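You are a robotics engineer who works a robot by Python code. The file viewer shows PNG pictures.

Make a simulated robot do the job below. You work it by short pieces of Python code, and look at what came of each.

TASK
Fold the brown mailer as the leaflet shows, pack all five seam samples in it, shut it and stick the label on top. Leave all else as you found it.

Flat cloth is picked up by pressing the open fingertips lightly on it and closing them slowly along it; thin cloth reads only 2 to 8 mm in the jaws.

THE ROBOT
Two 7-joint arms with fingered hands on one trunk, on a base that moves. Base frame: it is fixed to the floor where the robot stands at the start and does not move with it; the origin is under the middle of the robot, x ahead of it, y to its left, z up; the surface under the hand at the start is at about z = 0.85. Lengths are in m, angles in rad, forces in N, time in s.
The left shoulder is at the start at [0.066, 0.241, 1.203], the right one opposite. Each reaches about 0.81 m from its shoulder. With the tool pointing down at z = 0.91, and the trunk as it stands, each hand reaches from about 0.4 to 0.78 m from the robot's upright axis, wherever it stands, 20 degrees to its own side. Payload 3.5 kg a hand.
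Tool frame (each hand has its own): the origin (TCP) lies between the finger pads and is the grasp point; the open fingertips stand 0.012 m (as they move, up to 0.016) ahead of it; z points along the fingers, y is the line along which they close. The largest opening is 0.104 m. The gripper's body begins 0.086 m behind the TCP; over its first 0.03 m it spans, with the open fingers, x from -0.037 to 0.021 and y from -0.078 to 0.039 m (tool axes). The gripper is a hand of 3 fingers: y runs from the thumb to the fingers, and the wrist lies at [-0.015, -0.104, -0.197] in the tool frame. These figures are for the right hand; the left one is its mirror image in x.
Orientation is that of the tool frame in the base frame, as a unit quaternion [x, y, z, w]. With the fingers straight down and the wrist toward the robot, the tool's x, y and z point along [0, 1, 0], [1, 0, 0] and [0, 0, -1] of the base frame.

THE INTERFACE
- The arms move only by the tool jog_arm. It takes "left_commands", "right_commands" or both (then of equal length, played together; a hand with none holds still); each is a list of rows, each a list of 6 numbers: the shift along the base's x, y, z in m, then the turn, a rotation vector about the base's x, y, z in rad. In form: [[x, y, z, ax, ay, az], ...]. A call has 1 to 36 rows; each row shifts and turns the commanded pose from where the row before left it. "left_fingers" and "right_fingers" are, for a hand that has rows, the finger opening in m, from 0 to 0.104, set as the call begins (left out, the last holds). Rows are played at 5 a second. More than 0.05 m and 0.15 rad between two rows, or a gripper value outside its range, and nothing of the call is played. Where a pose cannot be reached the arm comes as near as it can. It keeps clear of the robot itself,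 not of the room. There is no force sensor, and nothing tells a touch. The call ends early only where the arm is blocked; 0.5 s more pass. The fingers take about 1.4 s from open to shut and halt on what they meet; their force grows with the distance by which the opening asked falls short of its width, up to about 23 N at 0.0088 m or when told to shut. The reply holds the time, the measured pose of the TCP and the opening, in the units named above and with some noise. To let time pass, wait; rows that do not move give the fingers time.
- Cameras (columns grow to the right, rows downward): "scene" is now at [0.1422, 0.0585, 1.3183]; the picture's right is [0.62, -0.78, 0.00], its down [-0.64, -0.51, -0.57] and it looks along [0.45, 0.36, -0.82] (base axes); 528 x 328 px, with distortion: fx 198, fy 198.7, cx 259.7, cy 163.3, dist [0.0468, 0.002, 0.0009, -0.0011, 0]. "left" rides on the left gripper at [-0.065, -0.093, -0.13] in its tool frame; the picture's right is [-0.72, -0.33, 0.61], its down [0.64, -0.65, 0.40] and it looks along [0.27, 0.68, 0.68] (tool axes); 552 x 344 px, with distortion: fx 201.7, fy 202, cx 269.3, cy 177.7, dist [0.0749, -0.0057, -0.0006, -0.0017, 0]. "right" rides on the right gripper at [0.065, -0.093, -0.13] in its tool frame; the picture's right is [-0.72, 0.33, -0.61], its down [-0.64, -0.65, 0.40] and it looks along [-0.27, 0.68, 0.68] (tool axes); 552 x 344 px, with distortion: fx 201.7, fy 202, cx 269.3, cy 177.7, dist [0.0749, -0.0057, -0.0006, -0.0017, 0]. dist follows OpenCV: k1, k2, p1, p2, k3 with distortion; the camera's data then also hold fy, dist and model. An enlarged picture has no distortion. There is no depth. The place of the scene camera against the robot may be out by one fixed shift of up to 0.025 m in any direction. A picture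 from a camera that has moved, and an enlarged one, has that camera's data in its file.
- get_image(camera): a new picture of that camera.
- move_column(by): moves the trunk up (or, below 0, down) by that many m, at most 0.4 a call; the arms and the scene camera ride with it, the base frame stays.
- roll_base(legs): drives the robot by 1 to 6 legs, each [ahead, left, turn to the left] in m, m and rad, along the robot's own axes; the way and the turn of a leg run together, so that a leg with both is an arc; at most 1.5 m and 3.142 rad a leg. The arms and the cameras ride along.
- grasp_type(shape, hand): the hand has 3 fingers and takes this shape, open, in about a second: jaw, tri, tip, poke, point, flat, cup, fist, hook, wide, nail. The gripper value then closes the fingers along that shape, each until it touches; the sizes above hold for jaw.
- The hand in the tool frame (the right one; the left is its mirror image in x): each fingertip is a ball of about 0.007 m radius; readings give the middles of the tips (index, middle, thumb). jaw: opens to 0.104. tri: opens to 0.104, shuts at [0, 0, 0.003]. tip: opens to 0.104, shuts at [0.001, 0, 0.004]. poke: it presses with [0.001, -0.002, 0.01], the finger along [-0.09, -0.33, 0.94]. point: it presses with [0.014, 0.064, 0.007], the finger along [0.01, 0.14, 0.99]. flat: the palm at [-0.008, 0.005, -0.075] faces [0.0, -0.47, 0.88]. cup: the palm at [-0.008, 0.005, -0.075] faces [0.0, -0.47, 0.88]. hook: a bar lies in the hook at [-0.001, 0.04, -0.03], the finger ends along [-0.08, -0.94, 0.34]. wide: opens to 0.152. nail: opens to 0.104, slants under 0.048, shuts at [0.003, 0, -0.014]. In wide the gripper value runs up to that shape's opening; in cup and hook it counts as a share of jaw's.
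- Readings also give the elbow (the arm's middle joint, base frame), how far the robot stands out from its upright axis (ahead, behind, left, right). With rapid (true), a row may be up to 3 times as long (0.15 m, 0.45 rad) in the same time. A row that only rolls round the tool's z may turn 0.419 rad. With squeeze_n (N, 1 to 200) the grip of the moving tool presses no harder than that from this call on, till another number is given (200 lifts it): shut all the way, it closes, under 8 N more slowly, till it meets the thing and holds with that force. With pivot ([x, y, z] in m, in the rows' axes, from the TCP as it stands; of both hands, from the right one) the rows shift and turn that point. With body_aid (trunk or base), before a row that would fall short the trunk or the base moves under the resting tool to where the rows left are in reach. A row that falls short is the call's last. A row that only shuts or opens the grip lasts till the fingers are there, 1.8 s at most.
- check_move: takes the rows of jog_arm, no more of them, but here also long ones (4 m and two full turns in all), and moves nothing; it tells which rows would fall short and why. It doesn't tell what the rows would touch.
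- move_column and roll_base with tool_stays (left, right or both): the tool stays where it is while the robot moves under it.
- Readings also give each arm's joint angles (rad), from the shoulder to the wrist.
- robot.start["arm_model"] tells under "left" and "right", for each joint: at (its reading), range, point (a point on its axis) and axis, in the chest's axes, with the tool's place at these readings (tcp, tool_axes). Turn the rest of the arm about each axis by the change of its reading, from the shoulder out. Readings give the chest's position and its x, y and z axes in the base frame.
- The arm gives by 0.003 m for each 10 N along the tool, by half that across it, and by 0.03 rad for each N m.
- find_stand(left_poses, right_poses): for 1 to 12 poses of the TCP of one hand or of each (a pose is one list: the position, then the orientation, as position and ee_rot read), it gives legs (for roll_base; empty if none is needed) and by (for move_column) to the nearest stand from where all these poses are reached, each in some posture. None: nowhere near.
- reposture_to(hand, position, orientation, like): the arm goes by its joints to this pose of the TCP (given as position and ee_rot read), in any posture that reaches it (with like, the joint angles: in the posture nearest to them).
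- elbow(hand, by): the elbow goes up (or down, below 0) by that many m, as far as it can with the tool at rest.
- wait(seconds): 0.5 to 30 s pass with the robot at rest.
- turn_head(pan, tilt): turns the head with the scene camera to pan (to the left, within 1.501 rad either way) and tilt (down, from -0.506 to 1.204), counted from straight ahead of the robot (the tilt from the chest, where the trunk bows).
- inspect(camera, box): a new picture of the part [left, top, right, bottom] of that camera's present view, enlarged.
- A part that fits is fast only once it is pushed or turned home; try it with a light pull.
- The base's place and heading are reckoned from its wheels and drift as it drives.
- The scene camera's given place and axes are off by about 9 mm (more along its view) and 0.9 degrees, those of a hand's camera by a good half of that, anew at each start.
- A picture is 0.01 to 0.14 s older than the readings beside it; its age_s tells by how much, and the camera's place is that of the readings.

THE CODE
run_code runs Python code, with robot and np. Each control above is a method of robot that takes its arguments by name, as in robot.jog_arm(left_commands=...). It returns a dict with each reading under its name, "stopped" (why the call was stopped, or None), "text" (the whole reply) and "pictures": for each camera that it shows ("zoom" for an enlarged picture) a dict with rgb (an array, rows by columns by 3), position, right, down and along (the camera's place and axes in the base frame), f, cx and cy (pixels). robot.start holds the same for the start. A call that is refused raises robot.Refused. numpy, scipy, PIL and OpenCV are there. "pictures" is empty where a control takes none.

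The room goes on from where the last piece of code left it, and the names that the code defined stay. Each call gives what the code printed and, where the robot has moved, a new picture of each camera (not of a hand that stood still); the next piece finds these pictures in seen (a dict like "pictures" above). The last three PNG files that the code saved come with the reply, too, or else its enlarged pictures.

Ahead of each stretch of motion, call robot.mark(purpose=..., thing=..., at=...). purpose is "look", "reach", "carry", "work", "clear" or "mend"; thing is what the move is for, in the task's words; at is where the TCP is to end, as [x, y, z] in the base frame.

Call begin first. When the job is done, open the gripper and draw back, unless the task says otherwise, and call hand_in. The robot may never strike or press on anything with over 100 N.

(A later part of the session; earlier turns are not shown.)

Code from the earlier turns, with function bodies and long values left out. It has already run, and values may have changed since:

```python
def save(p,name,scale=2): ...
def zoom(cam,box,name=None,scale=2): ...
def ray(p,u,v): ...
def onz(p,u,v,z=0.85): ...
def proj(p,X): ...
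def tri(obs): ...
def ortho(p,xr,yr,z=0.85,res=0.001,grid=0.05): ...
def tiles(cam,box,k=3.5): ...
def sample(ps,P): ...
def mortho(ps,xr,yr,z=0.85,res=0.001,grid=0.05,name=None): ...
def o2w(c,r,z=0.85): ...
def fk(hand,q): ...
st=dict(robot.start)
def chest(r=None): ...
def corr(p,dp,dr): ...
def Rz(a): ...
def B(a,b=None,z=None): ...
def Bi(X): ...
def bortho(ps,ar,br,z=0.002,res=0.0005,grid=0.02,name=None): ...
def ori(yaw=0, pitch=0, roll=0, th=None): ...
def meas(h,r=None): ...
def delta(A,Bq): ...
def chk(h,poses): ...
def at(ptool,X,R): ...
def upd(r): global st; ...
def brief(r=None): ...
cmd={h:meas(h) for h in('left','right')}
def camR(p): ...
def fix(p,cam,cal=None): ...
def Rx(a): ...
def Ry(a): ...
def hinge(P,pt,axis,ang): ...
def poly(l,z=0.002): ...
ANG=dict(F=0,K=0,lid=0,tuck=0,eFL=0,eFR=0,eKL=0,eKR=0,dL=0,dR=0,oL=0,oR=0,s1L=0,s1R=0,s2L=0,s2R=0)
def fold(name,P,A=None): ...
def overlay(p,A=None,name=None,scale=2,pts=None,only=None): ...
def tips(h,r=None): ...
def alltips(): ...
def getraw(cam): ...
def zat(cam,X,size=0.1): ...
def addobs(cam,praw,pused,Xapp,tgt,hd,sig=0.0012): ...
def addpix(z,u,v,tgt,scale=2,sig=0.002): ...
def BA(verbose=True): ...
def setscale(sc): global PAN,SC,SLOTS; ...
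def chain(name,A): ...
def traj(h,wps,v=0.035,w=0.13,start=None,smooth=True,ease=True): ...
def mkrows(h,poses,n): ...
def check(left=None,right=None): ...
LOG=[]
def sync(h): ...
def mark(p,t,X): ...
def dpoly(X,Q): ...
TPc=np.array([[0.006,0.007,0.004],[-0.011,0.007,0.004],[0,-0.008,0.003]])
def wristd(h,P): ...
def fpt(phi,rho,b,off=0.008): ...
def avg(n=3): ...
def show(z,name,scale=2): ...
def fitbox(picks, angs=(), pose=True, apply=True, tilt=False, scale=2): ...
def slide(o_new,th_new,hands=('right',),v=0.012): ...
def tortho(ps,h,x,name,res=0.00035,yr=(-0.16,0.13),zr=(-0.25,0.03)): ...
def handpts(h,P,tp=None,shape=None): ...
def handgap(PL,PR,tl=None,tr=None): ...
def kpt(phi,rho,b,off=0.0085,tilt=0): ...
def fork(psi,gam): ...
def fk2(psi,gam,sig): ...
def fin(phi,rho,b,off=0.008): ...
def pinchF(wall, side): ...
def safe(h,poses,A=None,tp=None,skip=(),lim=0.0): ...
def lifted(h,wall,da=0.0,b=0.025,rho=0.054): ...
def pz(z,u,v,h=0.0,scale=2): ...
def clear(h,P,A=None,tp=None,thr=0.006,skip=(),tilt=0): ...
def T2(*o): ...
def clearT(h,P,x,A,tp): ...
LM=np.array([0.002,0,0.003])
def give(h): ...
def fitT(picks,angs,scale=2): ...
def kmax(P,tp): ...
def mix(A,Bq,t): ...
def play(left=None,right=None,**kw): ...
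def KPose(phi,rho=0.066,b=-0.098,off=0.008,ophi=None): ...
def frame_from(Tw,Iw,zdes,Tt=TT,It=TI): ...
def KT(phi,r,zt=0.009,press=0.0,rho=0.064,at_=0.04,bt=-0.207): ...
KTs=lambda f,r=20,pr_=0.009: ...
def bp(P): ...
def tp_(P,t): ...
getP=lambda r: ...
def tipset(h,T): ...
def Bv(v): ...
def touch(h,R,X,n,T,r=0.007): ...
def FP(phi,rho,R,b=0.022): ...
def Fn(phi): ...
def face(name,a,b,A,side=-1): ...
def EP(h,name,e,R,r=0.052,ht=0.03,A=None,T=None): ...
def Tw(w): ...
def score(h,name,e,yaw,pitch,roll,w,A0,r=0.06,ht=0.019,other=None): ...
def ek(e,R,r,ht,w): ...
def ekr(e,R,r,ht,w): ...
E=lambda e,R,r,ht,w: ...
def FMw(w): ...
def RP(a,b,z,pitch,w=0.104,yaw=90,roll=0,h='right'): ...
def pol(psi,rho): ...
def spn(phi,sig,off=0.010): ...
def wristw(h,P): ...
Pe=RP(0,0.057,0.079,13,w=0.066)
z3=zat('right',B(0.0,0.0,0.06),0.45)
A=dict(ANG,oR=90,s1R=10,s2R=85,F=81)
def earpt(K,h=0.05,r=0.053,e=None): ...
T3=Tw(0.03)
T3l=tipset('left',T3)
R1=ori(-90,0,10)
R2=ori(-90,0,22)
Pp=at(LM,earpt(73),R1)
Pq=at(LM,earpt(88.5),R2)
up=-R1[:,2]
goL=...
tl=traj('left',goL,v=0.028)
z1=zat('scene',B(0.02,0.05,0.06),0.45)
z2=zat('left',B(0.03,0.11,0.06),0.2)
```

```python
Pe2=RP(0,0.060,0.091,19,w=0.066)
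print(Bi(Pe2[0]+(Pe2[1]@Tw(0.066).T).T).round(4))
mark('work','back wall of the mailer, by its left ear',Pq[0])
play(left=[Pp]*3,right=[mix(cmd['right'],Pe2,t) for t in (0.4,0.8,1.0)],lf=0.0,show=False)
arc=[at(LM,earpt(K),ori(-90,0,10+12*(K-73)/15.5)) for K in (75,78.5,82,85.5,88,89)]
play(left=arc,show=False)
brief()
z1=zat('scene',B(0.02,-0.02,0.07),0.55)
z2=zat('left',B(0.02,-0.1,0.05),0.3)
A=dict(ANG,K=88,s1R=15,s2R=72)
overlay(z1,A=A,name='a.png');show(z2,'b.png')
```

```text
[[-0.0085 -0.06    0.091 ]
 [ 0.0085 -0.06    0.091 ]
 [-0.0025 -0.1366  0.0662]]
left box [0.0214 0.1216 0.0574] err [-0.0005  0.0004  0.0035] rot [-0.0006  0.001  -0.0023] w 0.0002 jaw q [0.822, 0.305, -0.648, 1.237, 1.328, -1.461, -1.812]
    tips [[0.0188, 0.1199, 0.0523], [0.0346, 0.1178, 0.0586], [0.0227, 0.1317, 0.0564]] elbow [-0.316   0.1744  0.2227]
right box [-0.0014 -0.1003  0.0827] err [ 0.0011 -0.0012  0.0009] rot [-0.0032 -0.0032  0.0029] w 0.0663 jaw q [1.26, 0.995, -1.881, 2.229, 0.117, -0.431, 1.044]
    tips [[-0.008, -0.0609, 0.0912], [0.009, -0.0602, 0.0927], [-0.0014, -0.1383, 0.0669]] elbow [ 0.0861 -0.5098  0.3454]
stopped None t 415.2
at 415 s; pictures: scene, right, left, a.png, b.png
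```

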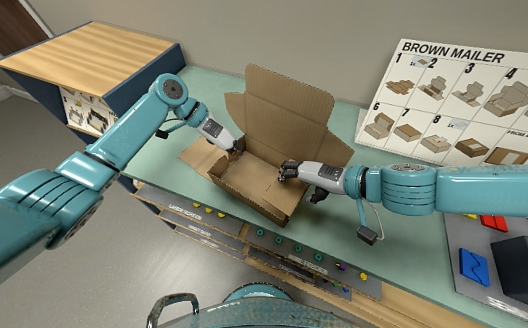

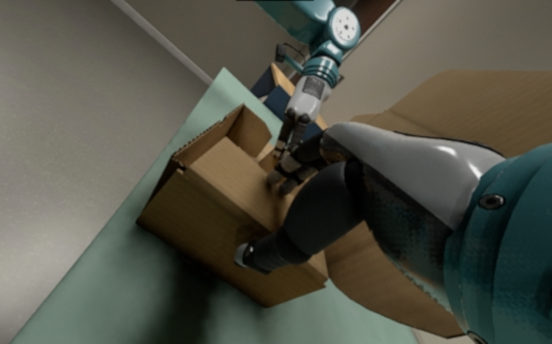

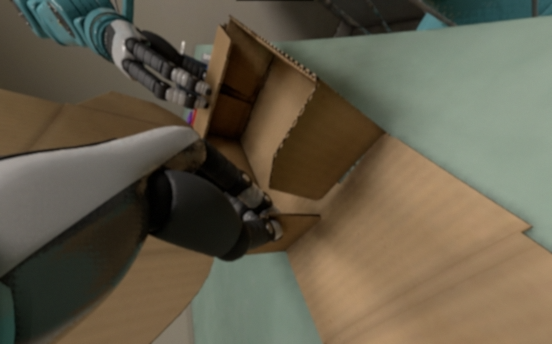

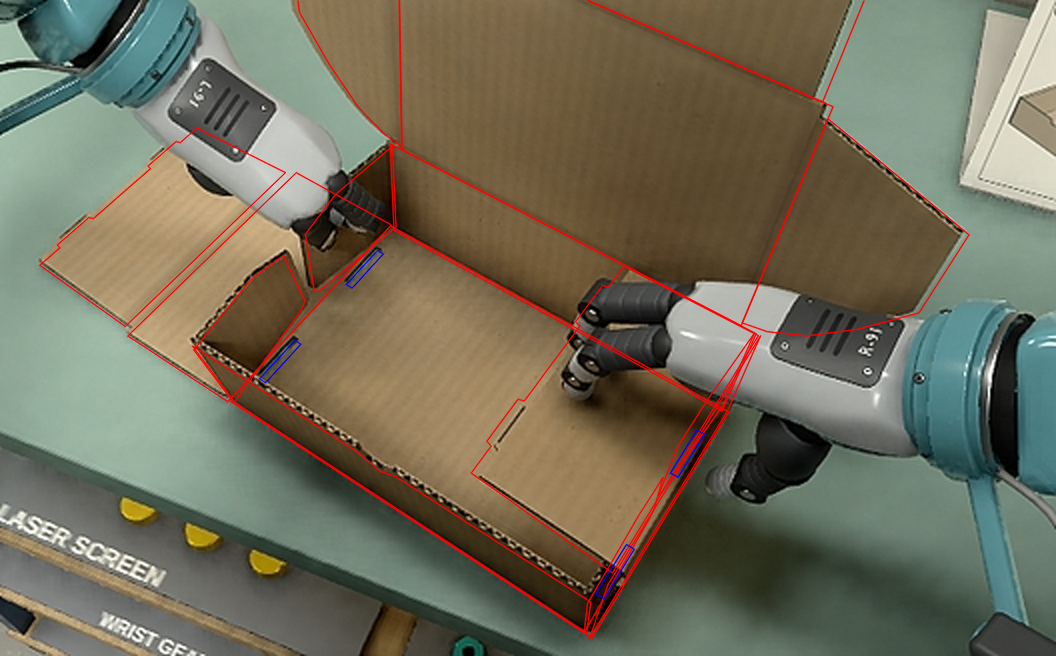

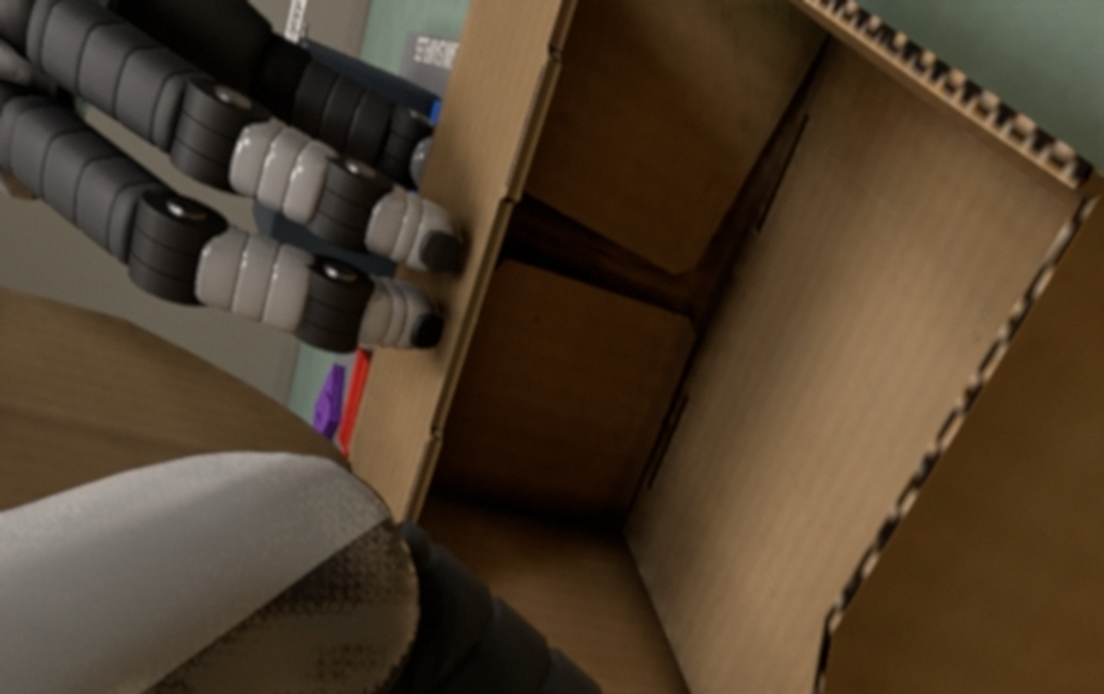

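```python
pB=[RP(0,*spn(98,0.056),18,w=0.066),RP(0,*spn(105,0.058),15,w=0.066),RP(0,*spn(112,0.060),11,w=0.066)]
pB2=[RP(0,*spn(118,0.061,0.009),7,w=0.066),RP(0,*spn(124,0.062,0.009),3,w=0.066)]
mark('work','right side wall of the mailer',pB2[-1][0])
play(right=pB,show=False); g=give('right'); print(g)
if g[2]<0.007:
    play(right=pB2,show=False); print(give('right'))
brief()
z2=zat('left',B(0.0,-0.1,0.05),0.3); z3=zat('right',B(-0.06,-0.11,0.06),0.2); z1=zat('scene',B(0.0,-0.09,0.05),0.3)
show(z1,'a.png');show(z2,'b.png');show(z3,'c.png')
```

```text
[ 0.0023 -0.0011  0.0004]
[ 0.0015 -0.0015  0.0002]
left box [0.0212 0.1216 0.0572] err [-0.0007  0.0005  0.0033] rot [-0.0009  0.0029 -0.0023] w 0.0002 jaw q [0.822, 0.305, -0.648, 1.236, 1.328, -1.463, -1.812]
    tips [[0.0185, 0.1199, 0.0521], [0.0343, 0.1179, 0.0584], [0.0225, 0.1317, 0.0562]] elbow [-0.316   0.1744  0.2227]
right box [-0.001  -0.1013  0.0549] err [ 0.0015 -0.0015  0.0002] rot [ 0.0007 -0.0053  0.0006] w 0.0659 jaw q [1.499, 0.789, -2.077, 2.152, 0.508, -0.592, 0.923]
    tips [[-0.0075, -0.061, 0.0523], [0.0101, -0.0615, 0.0526], [-0.0012, -0.1421, 0.05]] elbow [ 0.1121 -0.4475  0.3766]
stopped None t 417.3
at 417 s; pictures: scene, right, a.png, b.png, c.png
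```

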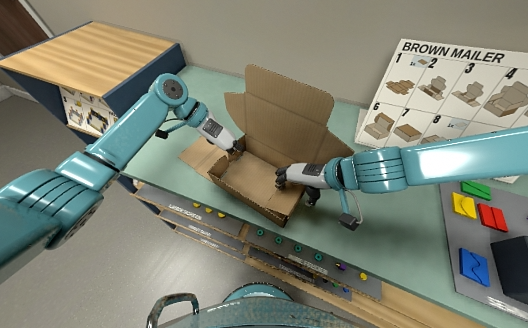

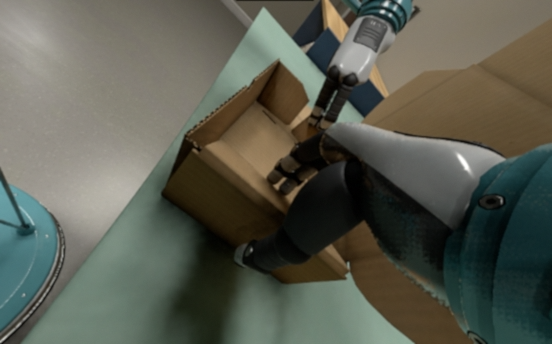

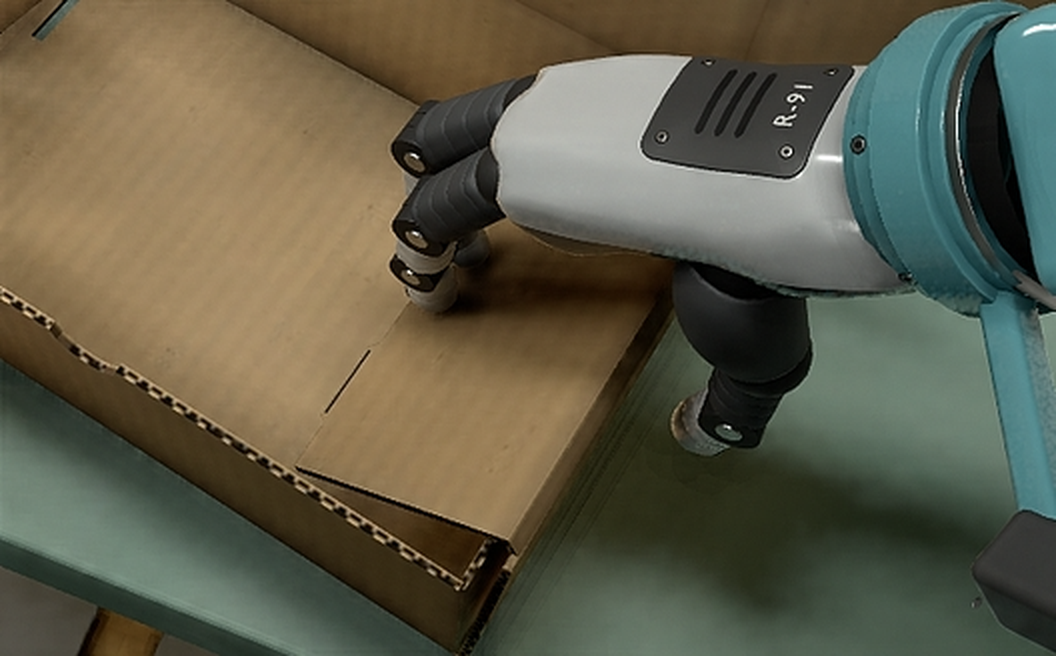

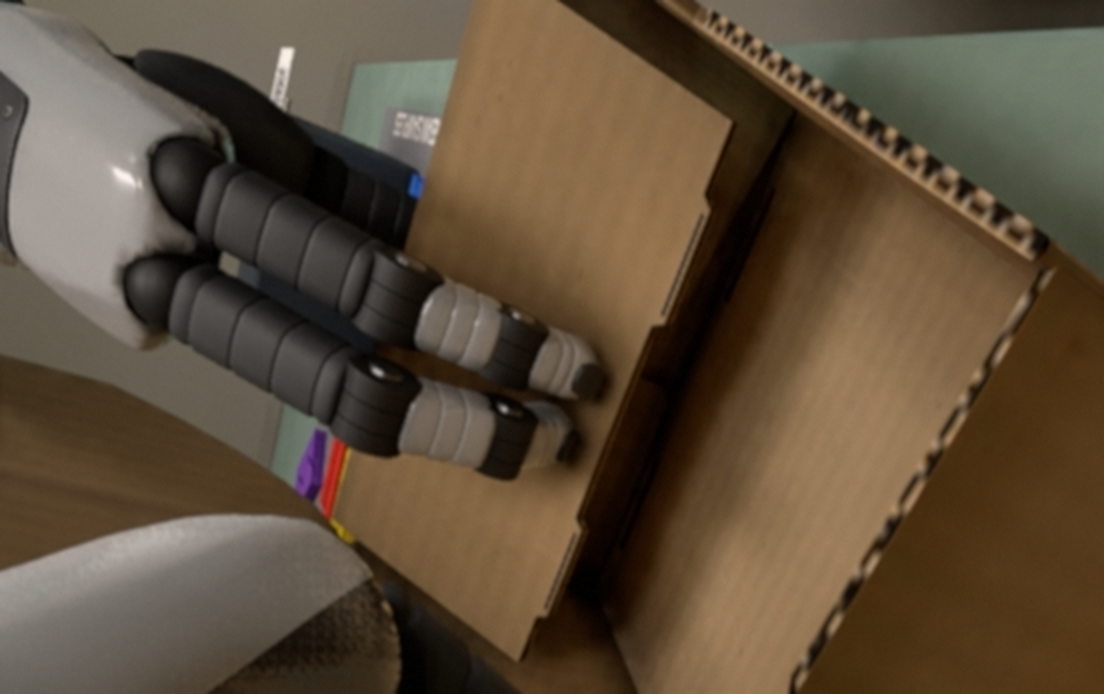

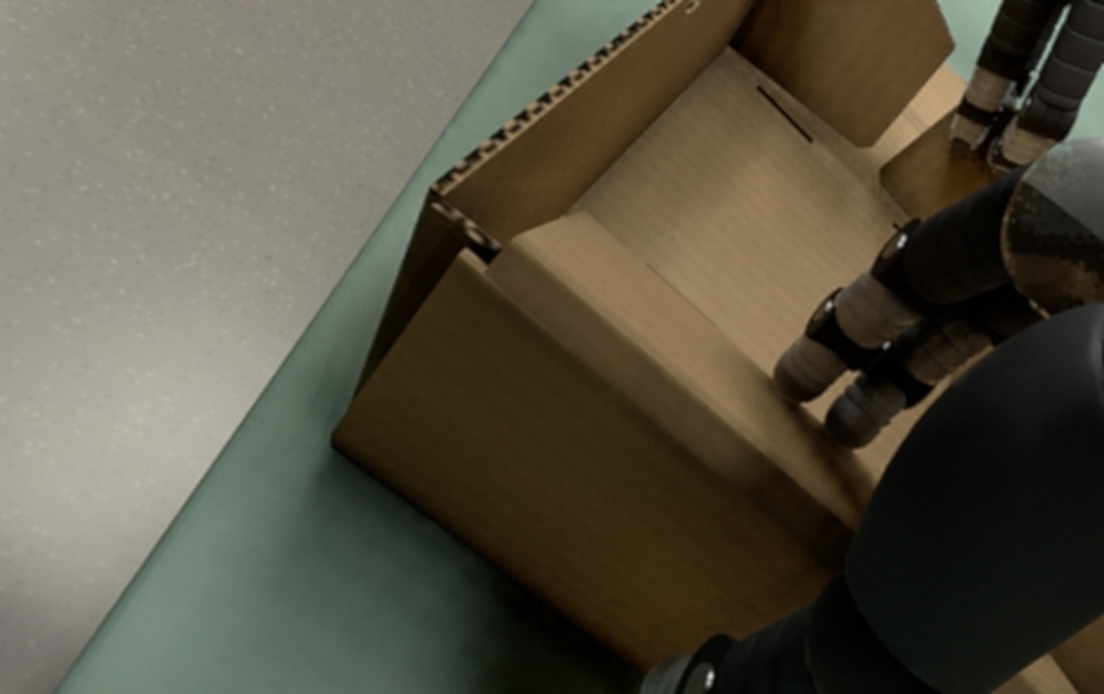

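```python
R0_=ori(90,0,0)
pC=[(B(-0.0025,-b,z),ori(90,p,0)) for b,z,p in [(0.104,0.048,2),(0.109,0.042,1),(0.113,0.038,0),(0.115,0.035,0),(0.1155,0.034,0),(0.1155,0.034,0)]]
mark('work','right side wall of the mailer',pC[-1][0])
play(right=pC,rf=0.0,squeeze_n=12,show=False)
brief(); print(LOG[-1][-900:])
z2=zat('left',B(0.0,-0.11,0.03),0.24); z3=zat('right',B(-0.06,-0.115,0.06),0.16); z1=zat('scene',B(-0.02,-0.11,0.04),0.24)
show(z1,'a.png');show(z2,'b.png');show(z3,'c.png')
```

```text
left box [0.0216 0.1217 0.0573] err [-0.0003  0.0006  0.0034] rot [-0.0006  0.001  -0.0023] w 0.0002 jaw q [0.824, 0.305, -0.648, 1.239, 1.33, -1.463, -1.812]
    tips [[0.018, 0.1207, 0.0527], [0.0325, 0.1182, 0.0581], [0.0229, 0.1318, 0.0563]] elbow [-0.3175  0.1752  0.2237]
right box [-0.0032 -0.1163  0.0342] err [-0.0007 -0.0008  0.0002] rot [ 0.006   0.0008 -0.0013] w 0.0537 jaw q [1.496, 0.777, -2.133, 2.133, 0.49, -0.588, 0.941]
    tips [[-0.0097, -0.0762, 0.0297], [0.0079, -0.0767, 0.0299], [-0.0035, -0.1441, 0.0312]] elbow [ 0.1134 -0.4415  0.373 ]
stopped None t 418.9
shape: jaw
left_fingertips: [[-0.0051, 0.001, 0.0029], [0.0104, 0.0035, 0.0034], [0.0008, -0.0101, 0.0014]]
left_joint angles: [0.824, 0.305, -0.648, 1.239, 1.33, -1.463, -1.812]
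left_elbow: [0.1269, 0.5212, 1.0751]
right_position: [0.3581, 0.1602, 0.8856]
right_ee_rot: [0.127, 0.992, 0.003, 0.0]
right_width: 0.0537
right_shape: jaw
right_fingertips: [[0.0065, 0.0401, 0.0047], [-0.0111, 0.0396, 0.0045], [0.0002, -0.0278, 0.0028]]
right_joint angles: [1.496, 0.777, -2.133, 2.133, 0.49, -0.588, 0.941]
right_elbow: [0.3895, -0.1839, 1.2244]
right joints allow a turn about the tool's z of: [2.269, -0.349]
trunk travel left (down, up): [-0.37, 0.384]
robot x, y, heading: [-0.0184, 0.1355, 0.336]
stands out: [0.57, 0.24, 0.39, 0.507]
chest position: [0.0138, 0.1463, 1.2761]
chest axes: [[0.9412, 0.3287, -0.0783], [-0.3297, 0.9441, 0.0], [0.0739, 0.0258, 0.9969]]
head pan, tilt: [-0.002, 0.949]
at 422 s; pictures: scene, right, a.png, b.png, c.png
```

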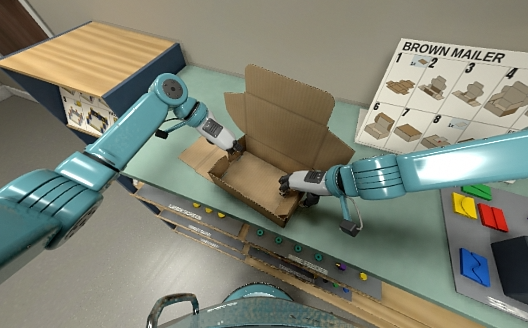

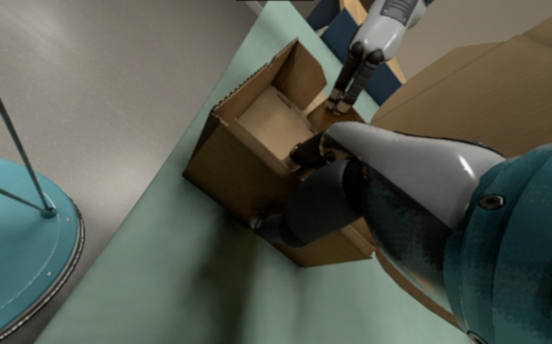

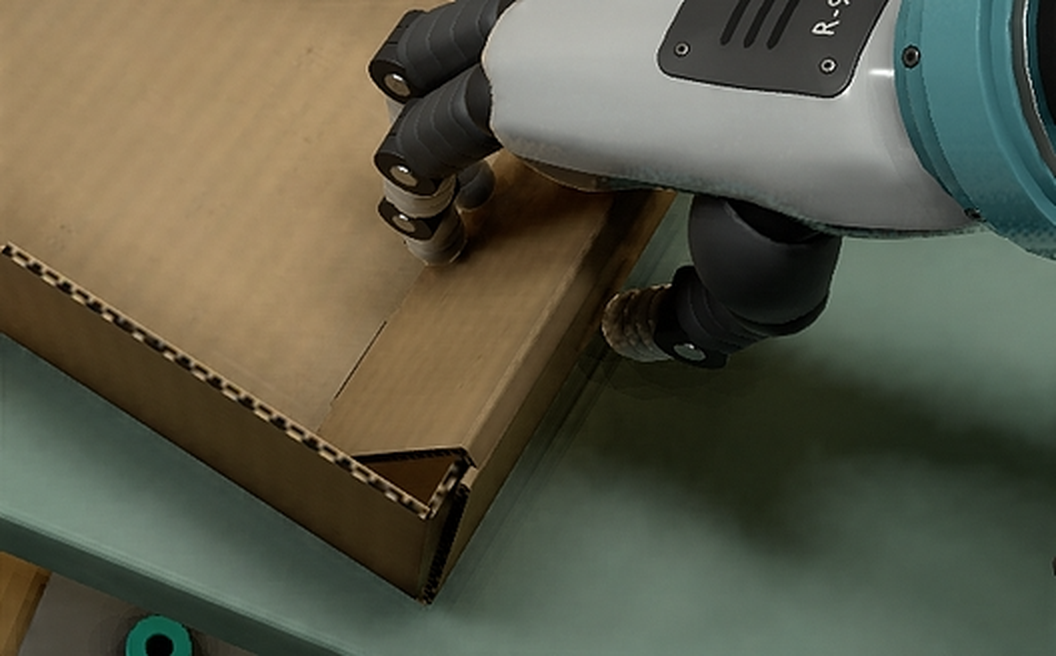

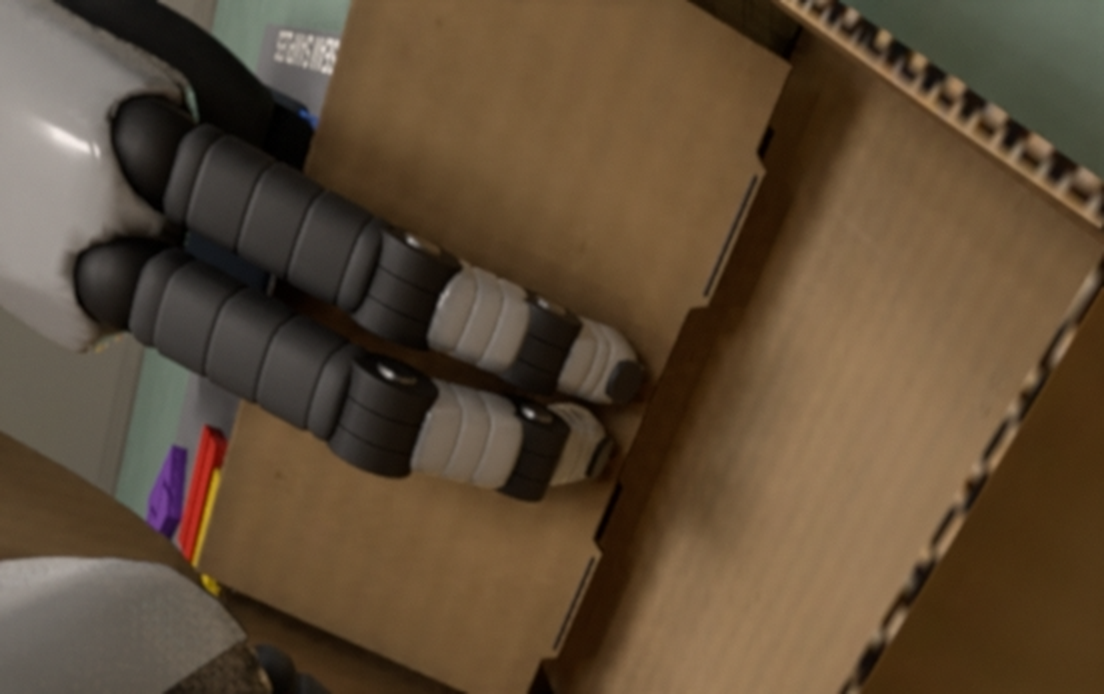

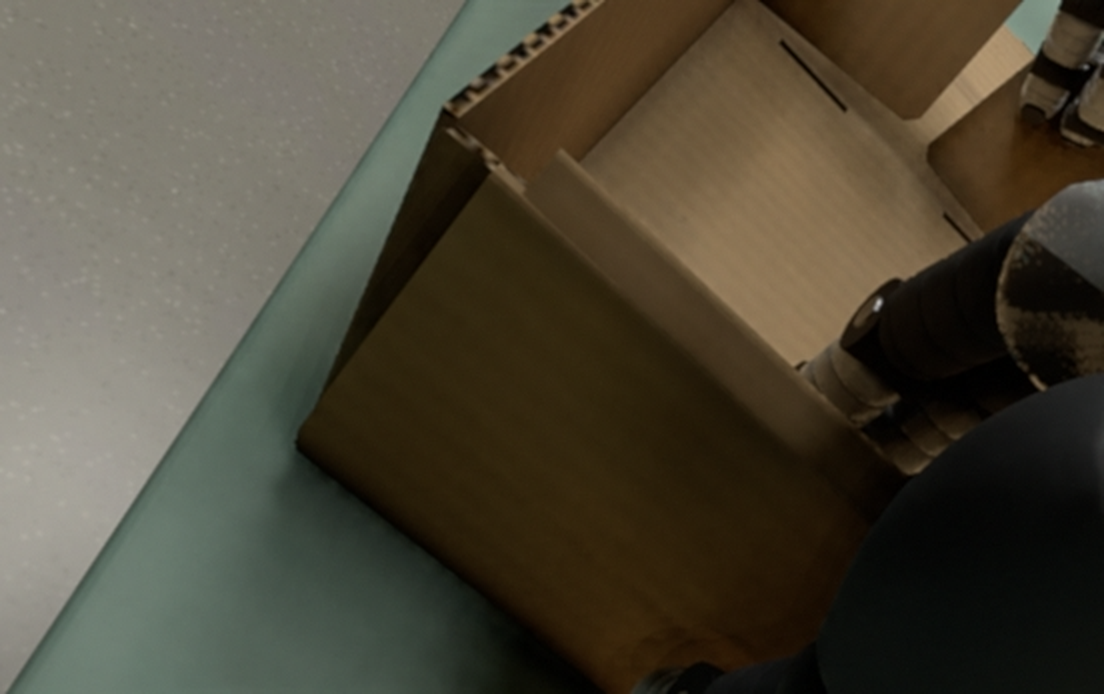

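```python
z1=zat('scene',B(0.0,-0.01,0.04),0.55)
A=dict(ANG,K=88,oR=90,s1R=60,s2R=90)
overlay(z1,A=A,name='a.png',pts=tips('right'))
overlay(z3,A=A,name='c.png',pts=tips('right'),only=['oR','iR','F','base'])
overlay(z2,A=A,name='b.png',pts=tips('right'),only=['oR','iR','F','base'])
```

```text
at 422 s; pictures: a.png, c.png, b.png
```

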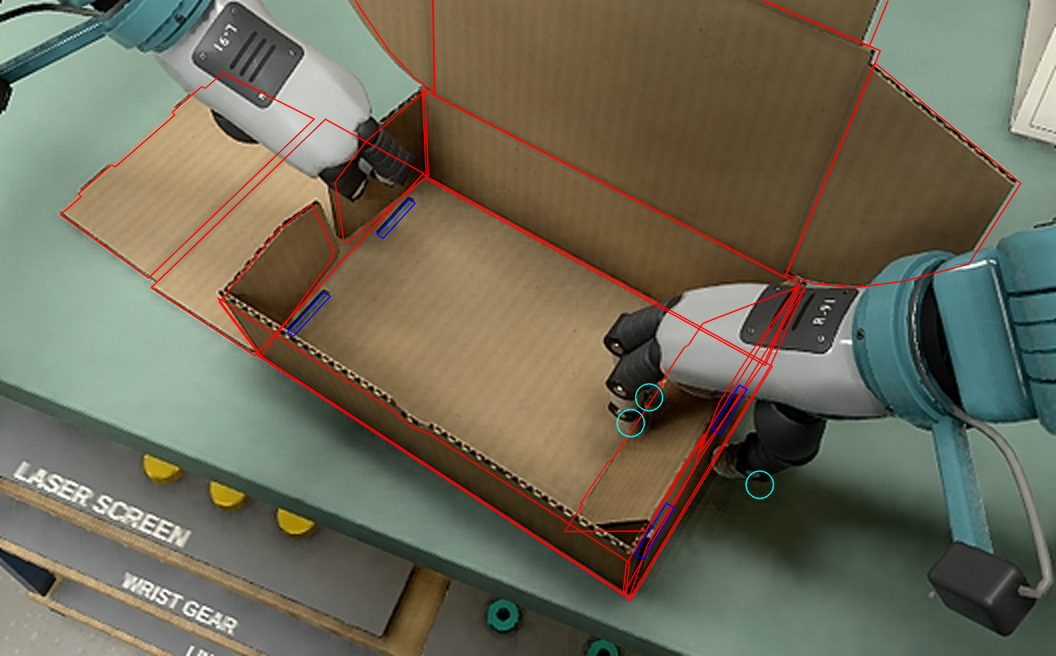

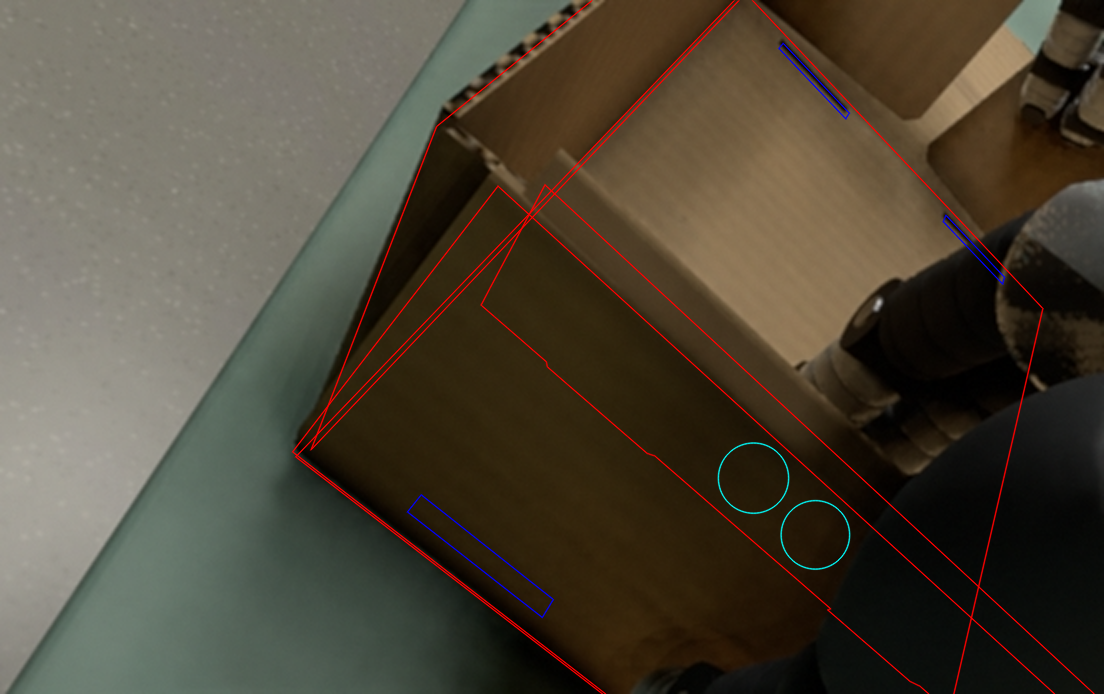

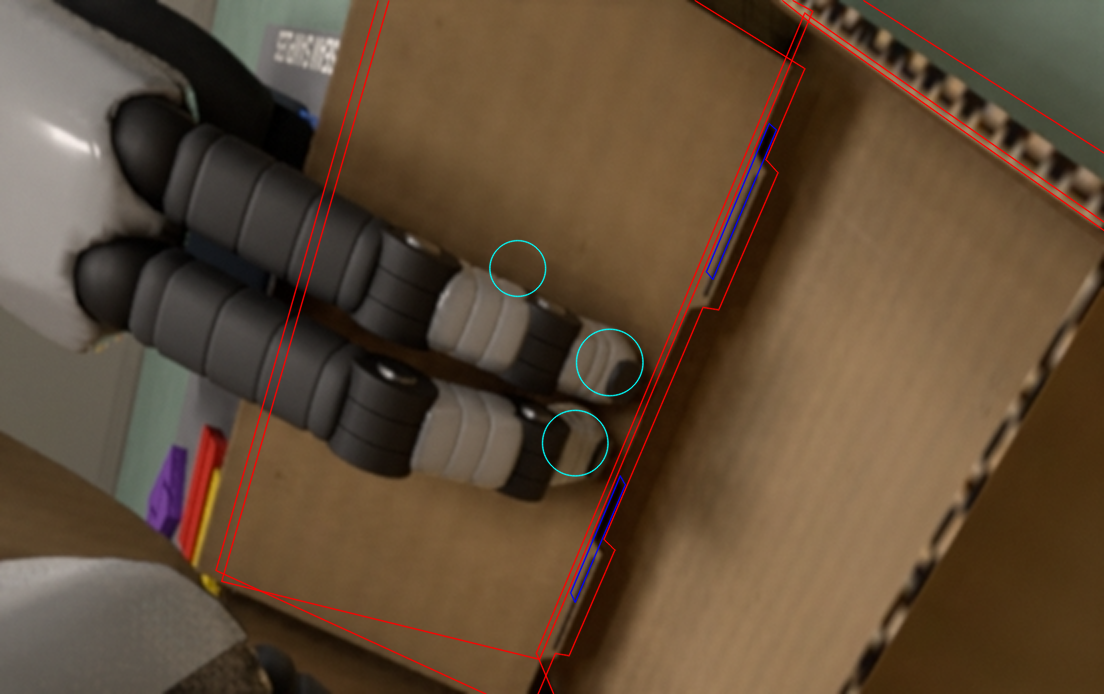

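```python
mark('work','right side wall of the mailer',cmd['right'][0])
play(right=[cmd['right']]*6,rf=0.0,squeeze_n=200,show=False)
brief(); print(LOG[-1][:60],'...',LOG[-1][-200:])
z2=zat('left',B(0.0,-0.11,0.03),0.24); z3=zat('right',B(-0.06,-0.115,0.06),0.16); z1=zat('scene',B(-0.02,-0.11,0.04),0.24)
show(z1,'a.png');show(z2,'b.png');show(z3,'c.png')
upd(robot.get_image(camera='scene')); print(Bi(tips('right')).round(4),st['right_width'])
```

```text
left box [0.0213 0.1216 0.0573] err [-0.0006  0.0005  0.0034] rot [-0.0006  0.001  -0.0023] w 0.0002 jaw q [0.824, 0.305, -0.648, 1.239, 1.33, -1.464, -1.812]
    tips [[0.0177, 0.1207, 0.0527], [0.0332, 0.1174, 0.0576], [0.0219, 0.1318, 0.0556]] elbow [-0.3175  0.1752  0.2237]
right box [-0.0031 -0.1162  0.0339] err [-0.0006 -0.0007 -0.0001] rot [ 0.004   0.0005 -0.0013] w 0.0416 jaw q [1.496, 0.775, -2.133, 2.131, 0.49, -0.59, 0.941]
    tips [[-0.0092, -0.0801, 0.0299], [0.008, -0.0791, 0.0296], [-0.0036, -0.1278, 0.0319]] elbow [ 0.1142 -0.439   0.3731]
stopped None t 423.9
clock: 423.9
left_position: [0.4415, 0.3844, 0.9087]
left_ee ... stands out: [0.57, 0.24, 0.39, 0.507]
chest position: [0.0138, 0.1463, 1.2761]
chest axes: [[0.9412, 0.3287, -0.0783], [-0.3297, 0.9441, 0.0], [0.0739, 0.0259, 0.9969]]
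head pan, tilt: [-0.002, 0.949]
[[-0.0092 -0.0801  0.0299]
 [ 0.008  -0.0791  0.0296]
 [-0.0036 -0.1278  0.0319]] 0.0416
at 424 s; pictures: scene, a.png, b.png, c.png
```

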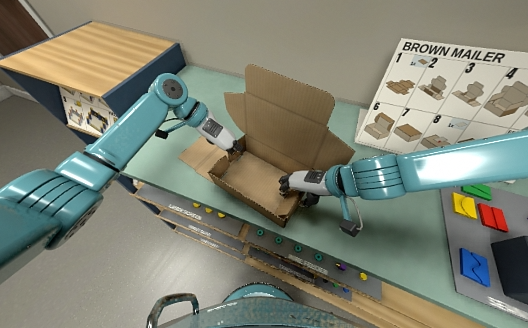

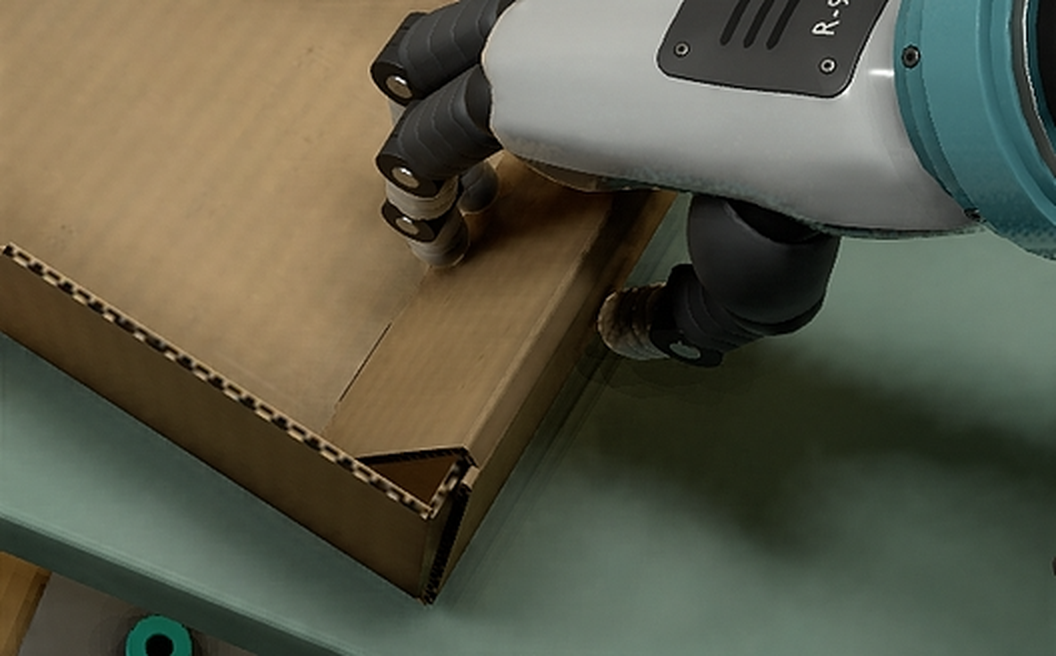

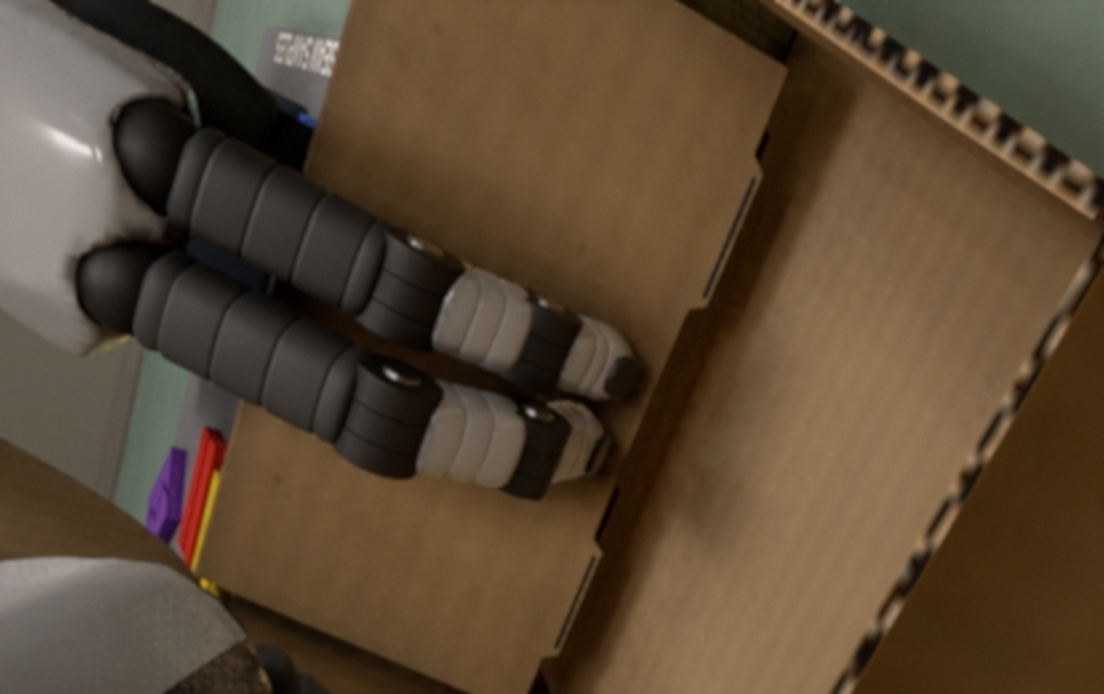

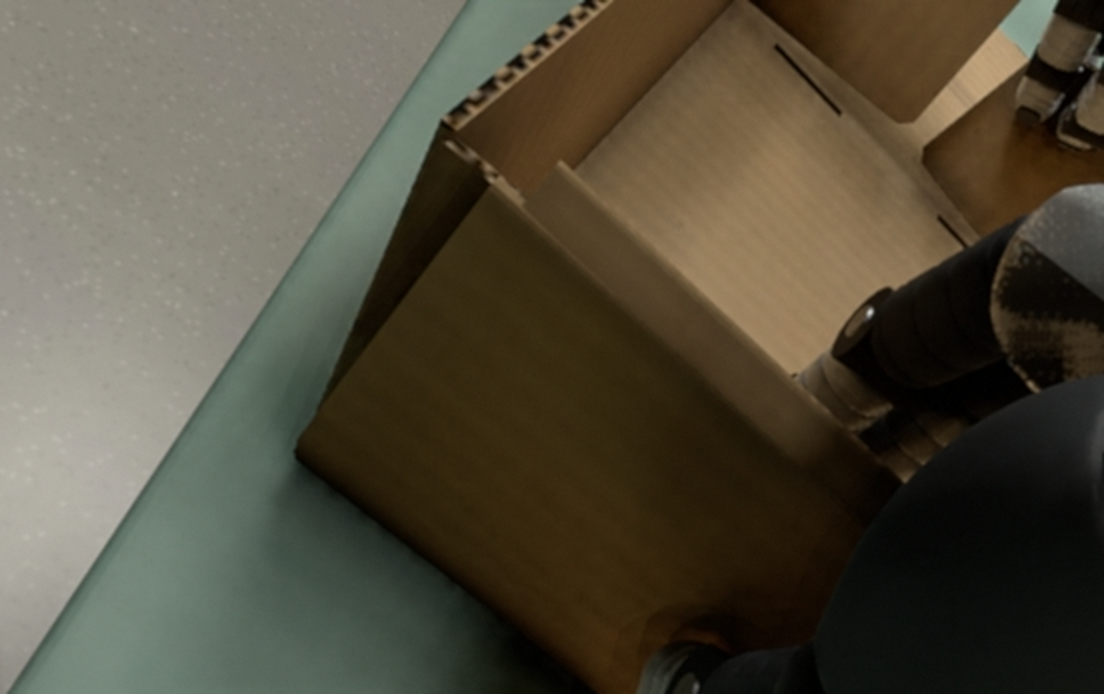

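```python
play(right=[cmd['right']]*4,rf=0.026,show=False)
print(st['right_fingertips'],st['right_width'],Bi(tips('right')).round(4).tolist())
```

```text
[[0.0062, 0.036, 0.0041], [-0.011, 0.0371, 0.0044], [0.0005, -0.0117, 0.002]] 0.0415 [[-0.0092, -0.0801, 0.0299], [0.008, -0.0791, 0.0296], [-0.0036, -0.1278, 0.0319]]
at 425 s; pictures: scene
```

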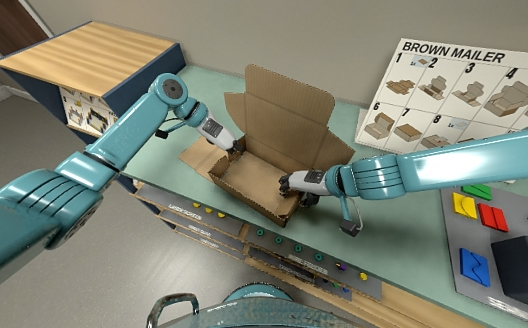

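```python
P=(B(-0.0025,-0.1205,0.034),R0_)
play(right=[mix(cmd['right'],P,0.5),P],rf=0.046,show=False)
print(st['right_fingertips'],st['right_width'],Bi(tips('right')).round(4).tolist())
play(right=[P]*6,rf=0.0,show=False)
print(st['right_fingertips'],st['right_width'],Bi(tips('right')).round(4).tolist())
z2=zat('left',B(0.0,-0.11,0.03),0.24); z1=zat('scene',B(-0.0,-0.03,0.04),0.45)
A=dict(ANG,K=88,oR=90,s1R=72,s2R=92)
overlay(z1,A=A,name='a.png');show(z2,'b.png')
```

```text
[[0.0064, 0.0315, 0.0046], [-0.0113, 0.031, 0.0042], [0.0006, -0.03, 0.0033]] 0.0453 [[-0.0092, -0.0888, 0.0298], [0.0085, -0.0893, 0.0302], [-0.0034, -0.1503, 0.0309]]
[[0.0059, 0.0233, 0.0041], [-0.0103, 0.025, 0.0025], [0.0007, -0.0053, 0.0007]] 0.0247 [[-0.0093, -0.0978, 0.0299], [0.0069, -0.0961, 0.0315], [-0.0041, -0.1264, 0.0333]]
at 430 s; pictures: scene, right, a.png, b.png
```

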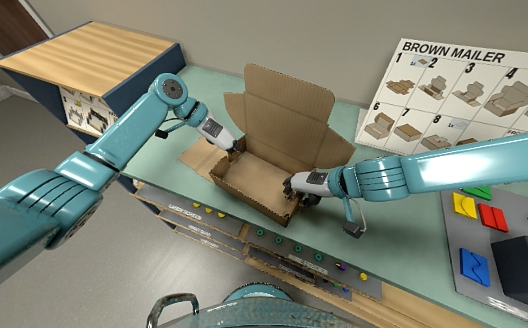

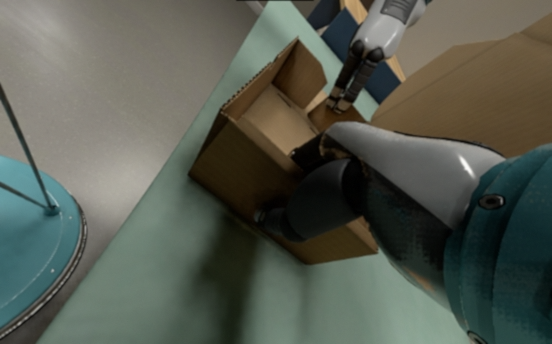

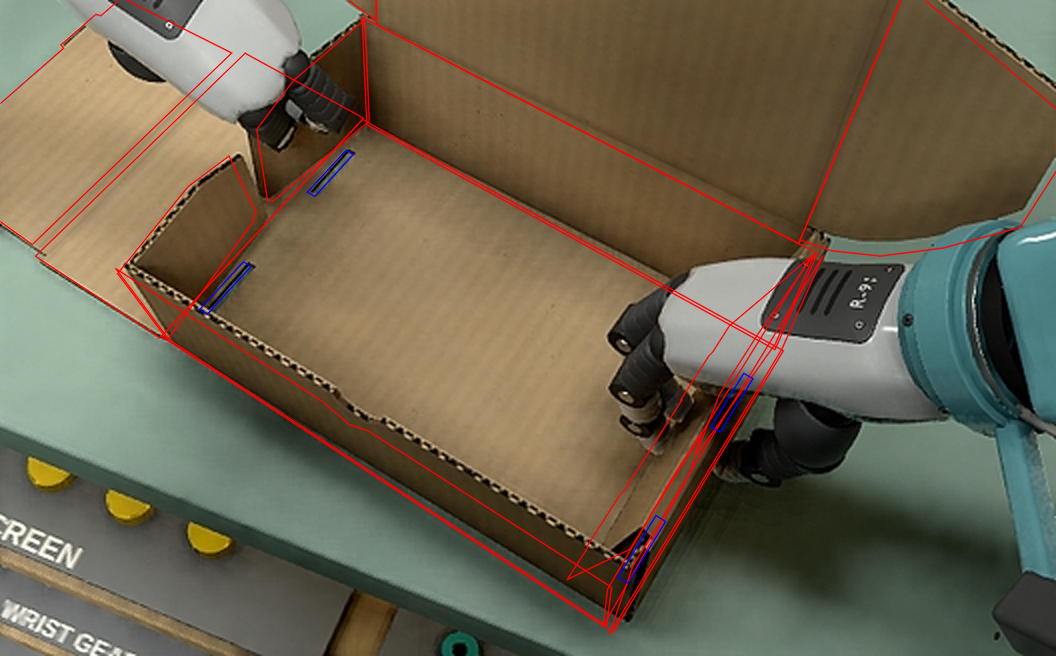

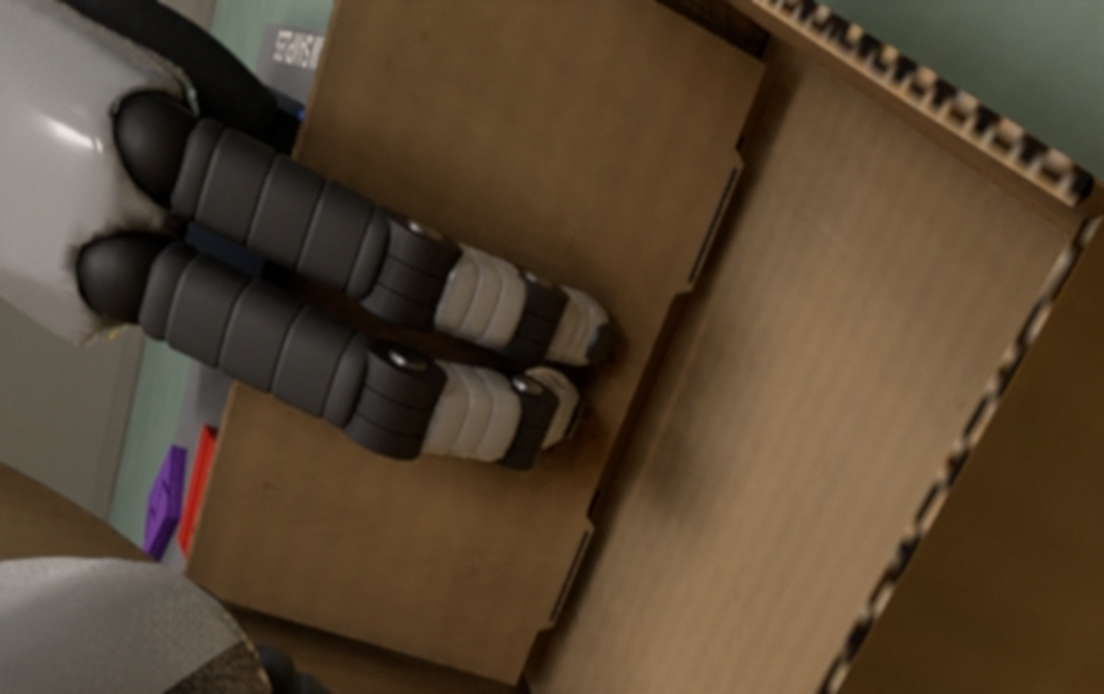

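```python
P=(B(-0.0025,-0.1235,0.033),R0_)
play(right=[mix(cmd['right'],P,0.5),P],rf=0.029,show=False)
print(st['right_fingertips'],st['right_width'],Bi(tips('right')).round(4).tolist())
play(right=[P]*5,rf=0.0,show=False)
print(st['right_fingertips'],st['right_width'],Bi(tips('right')).round(4).tolist()); print(LOG[-1][:100])
z2=zat('left',B(0.0,-0.11,0.01),0.17); z1=zat('scene',B(-0.04,-0.11,0.04),0.16); z3=zat('right',B(-0.06,-0.115,0.06),0.16)
show(z1,'a.png');show(z2,'b.png');show(z3,'c.png')
```

```text
[[0.006, 0.0283, 0.0044], [-0.0108, 0.0292, 0.005], [0.0003, -0.0081, 0.0014]] 0.0286 [[-0.0065, -0.0965, 0.0289], [0.0103, -0.0956, 0.0283], [-0.0008, -0.1329, 0.0318]]
[[0.005, 0.0223, 0.0046], [-0.0108, 0.0233, 0.0035], [0.001, -0.0016, 0.0003]] 0.0206 [[-0.0065, -0.1018, 0.0292], [0.0093, -0.1008, 0.0303], [-0.0025, -0.1257, 0.0334]]
clock: 431.8
left_position: [0.4416, 0.3845, 0.9088]
left_ee_rot: [0.973, -0.125, 0.192, 0.026]
left
at 432 s; pictures: scene, right, a.png, b.png, c.png
```

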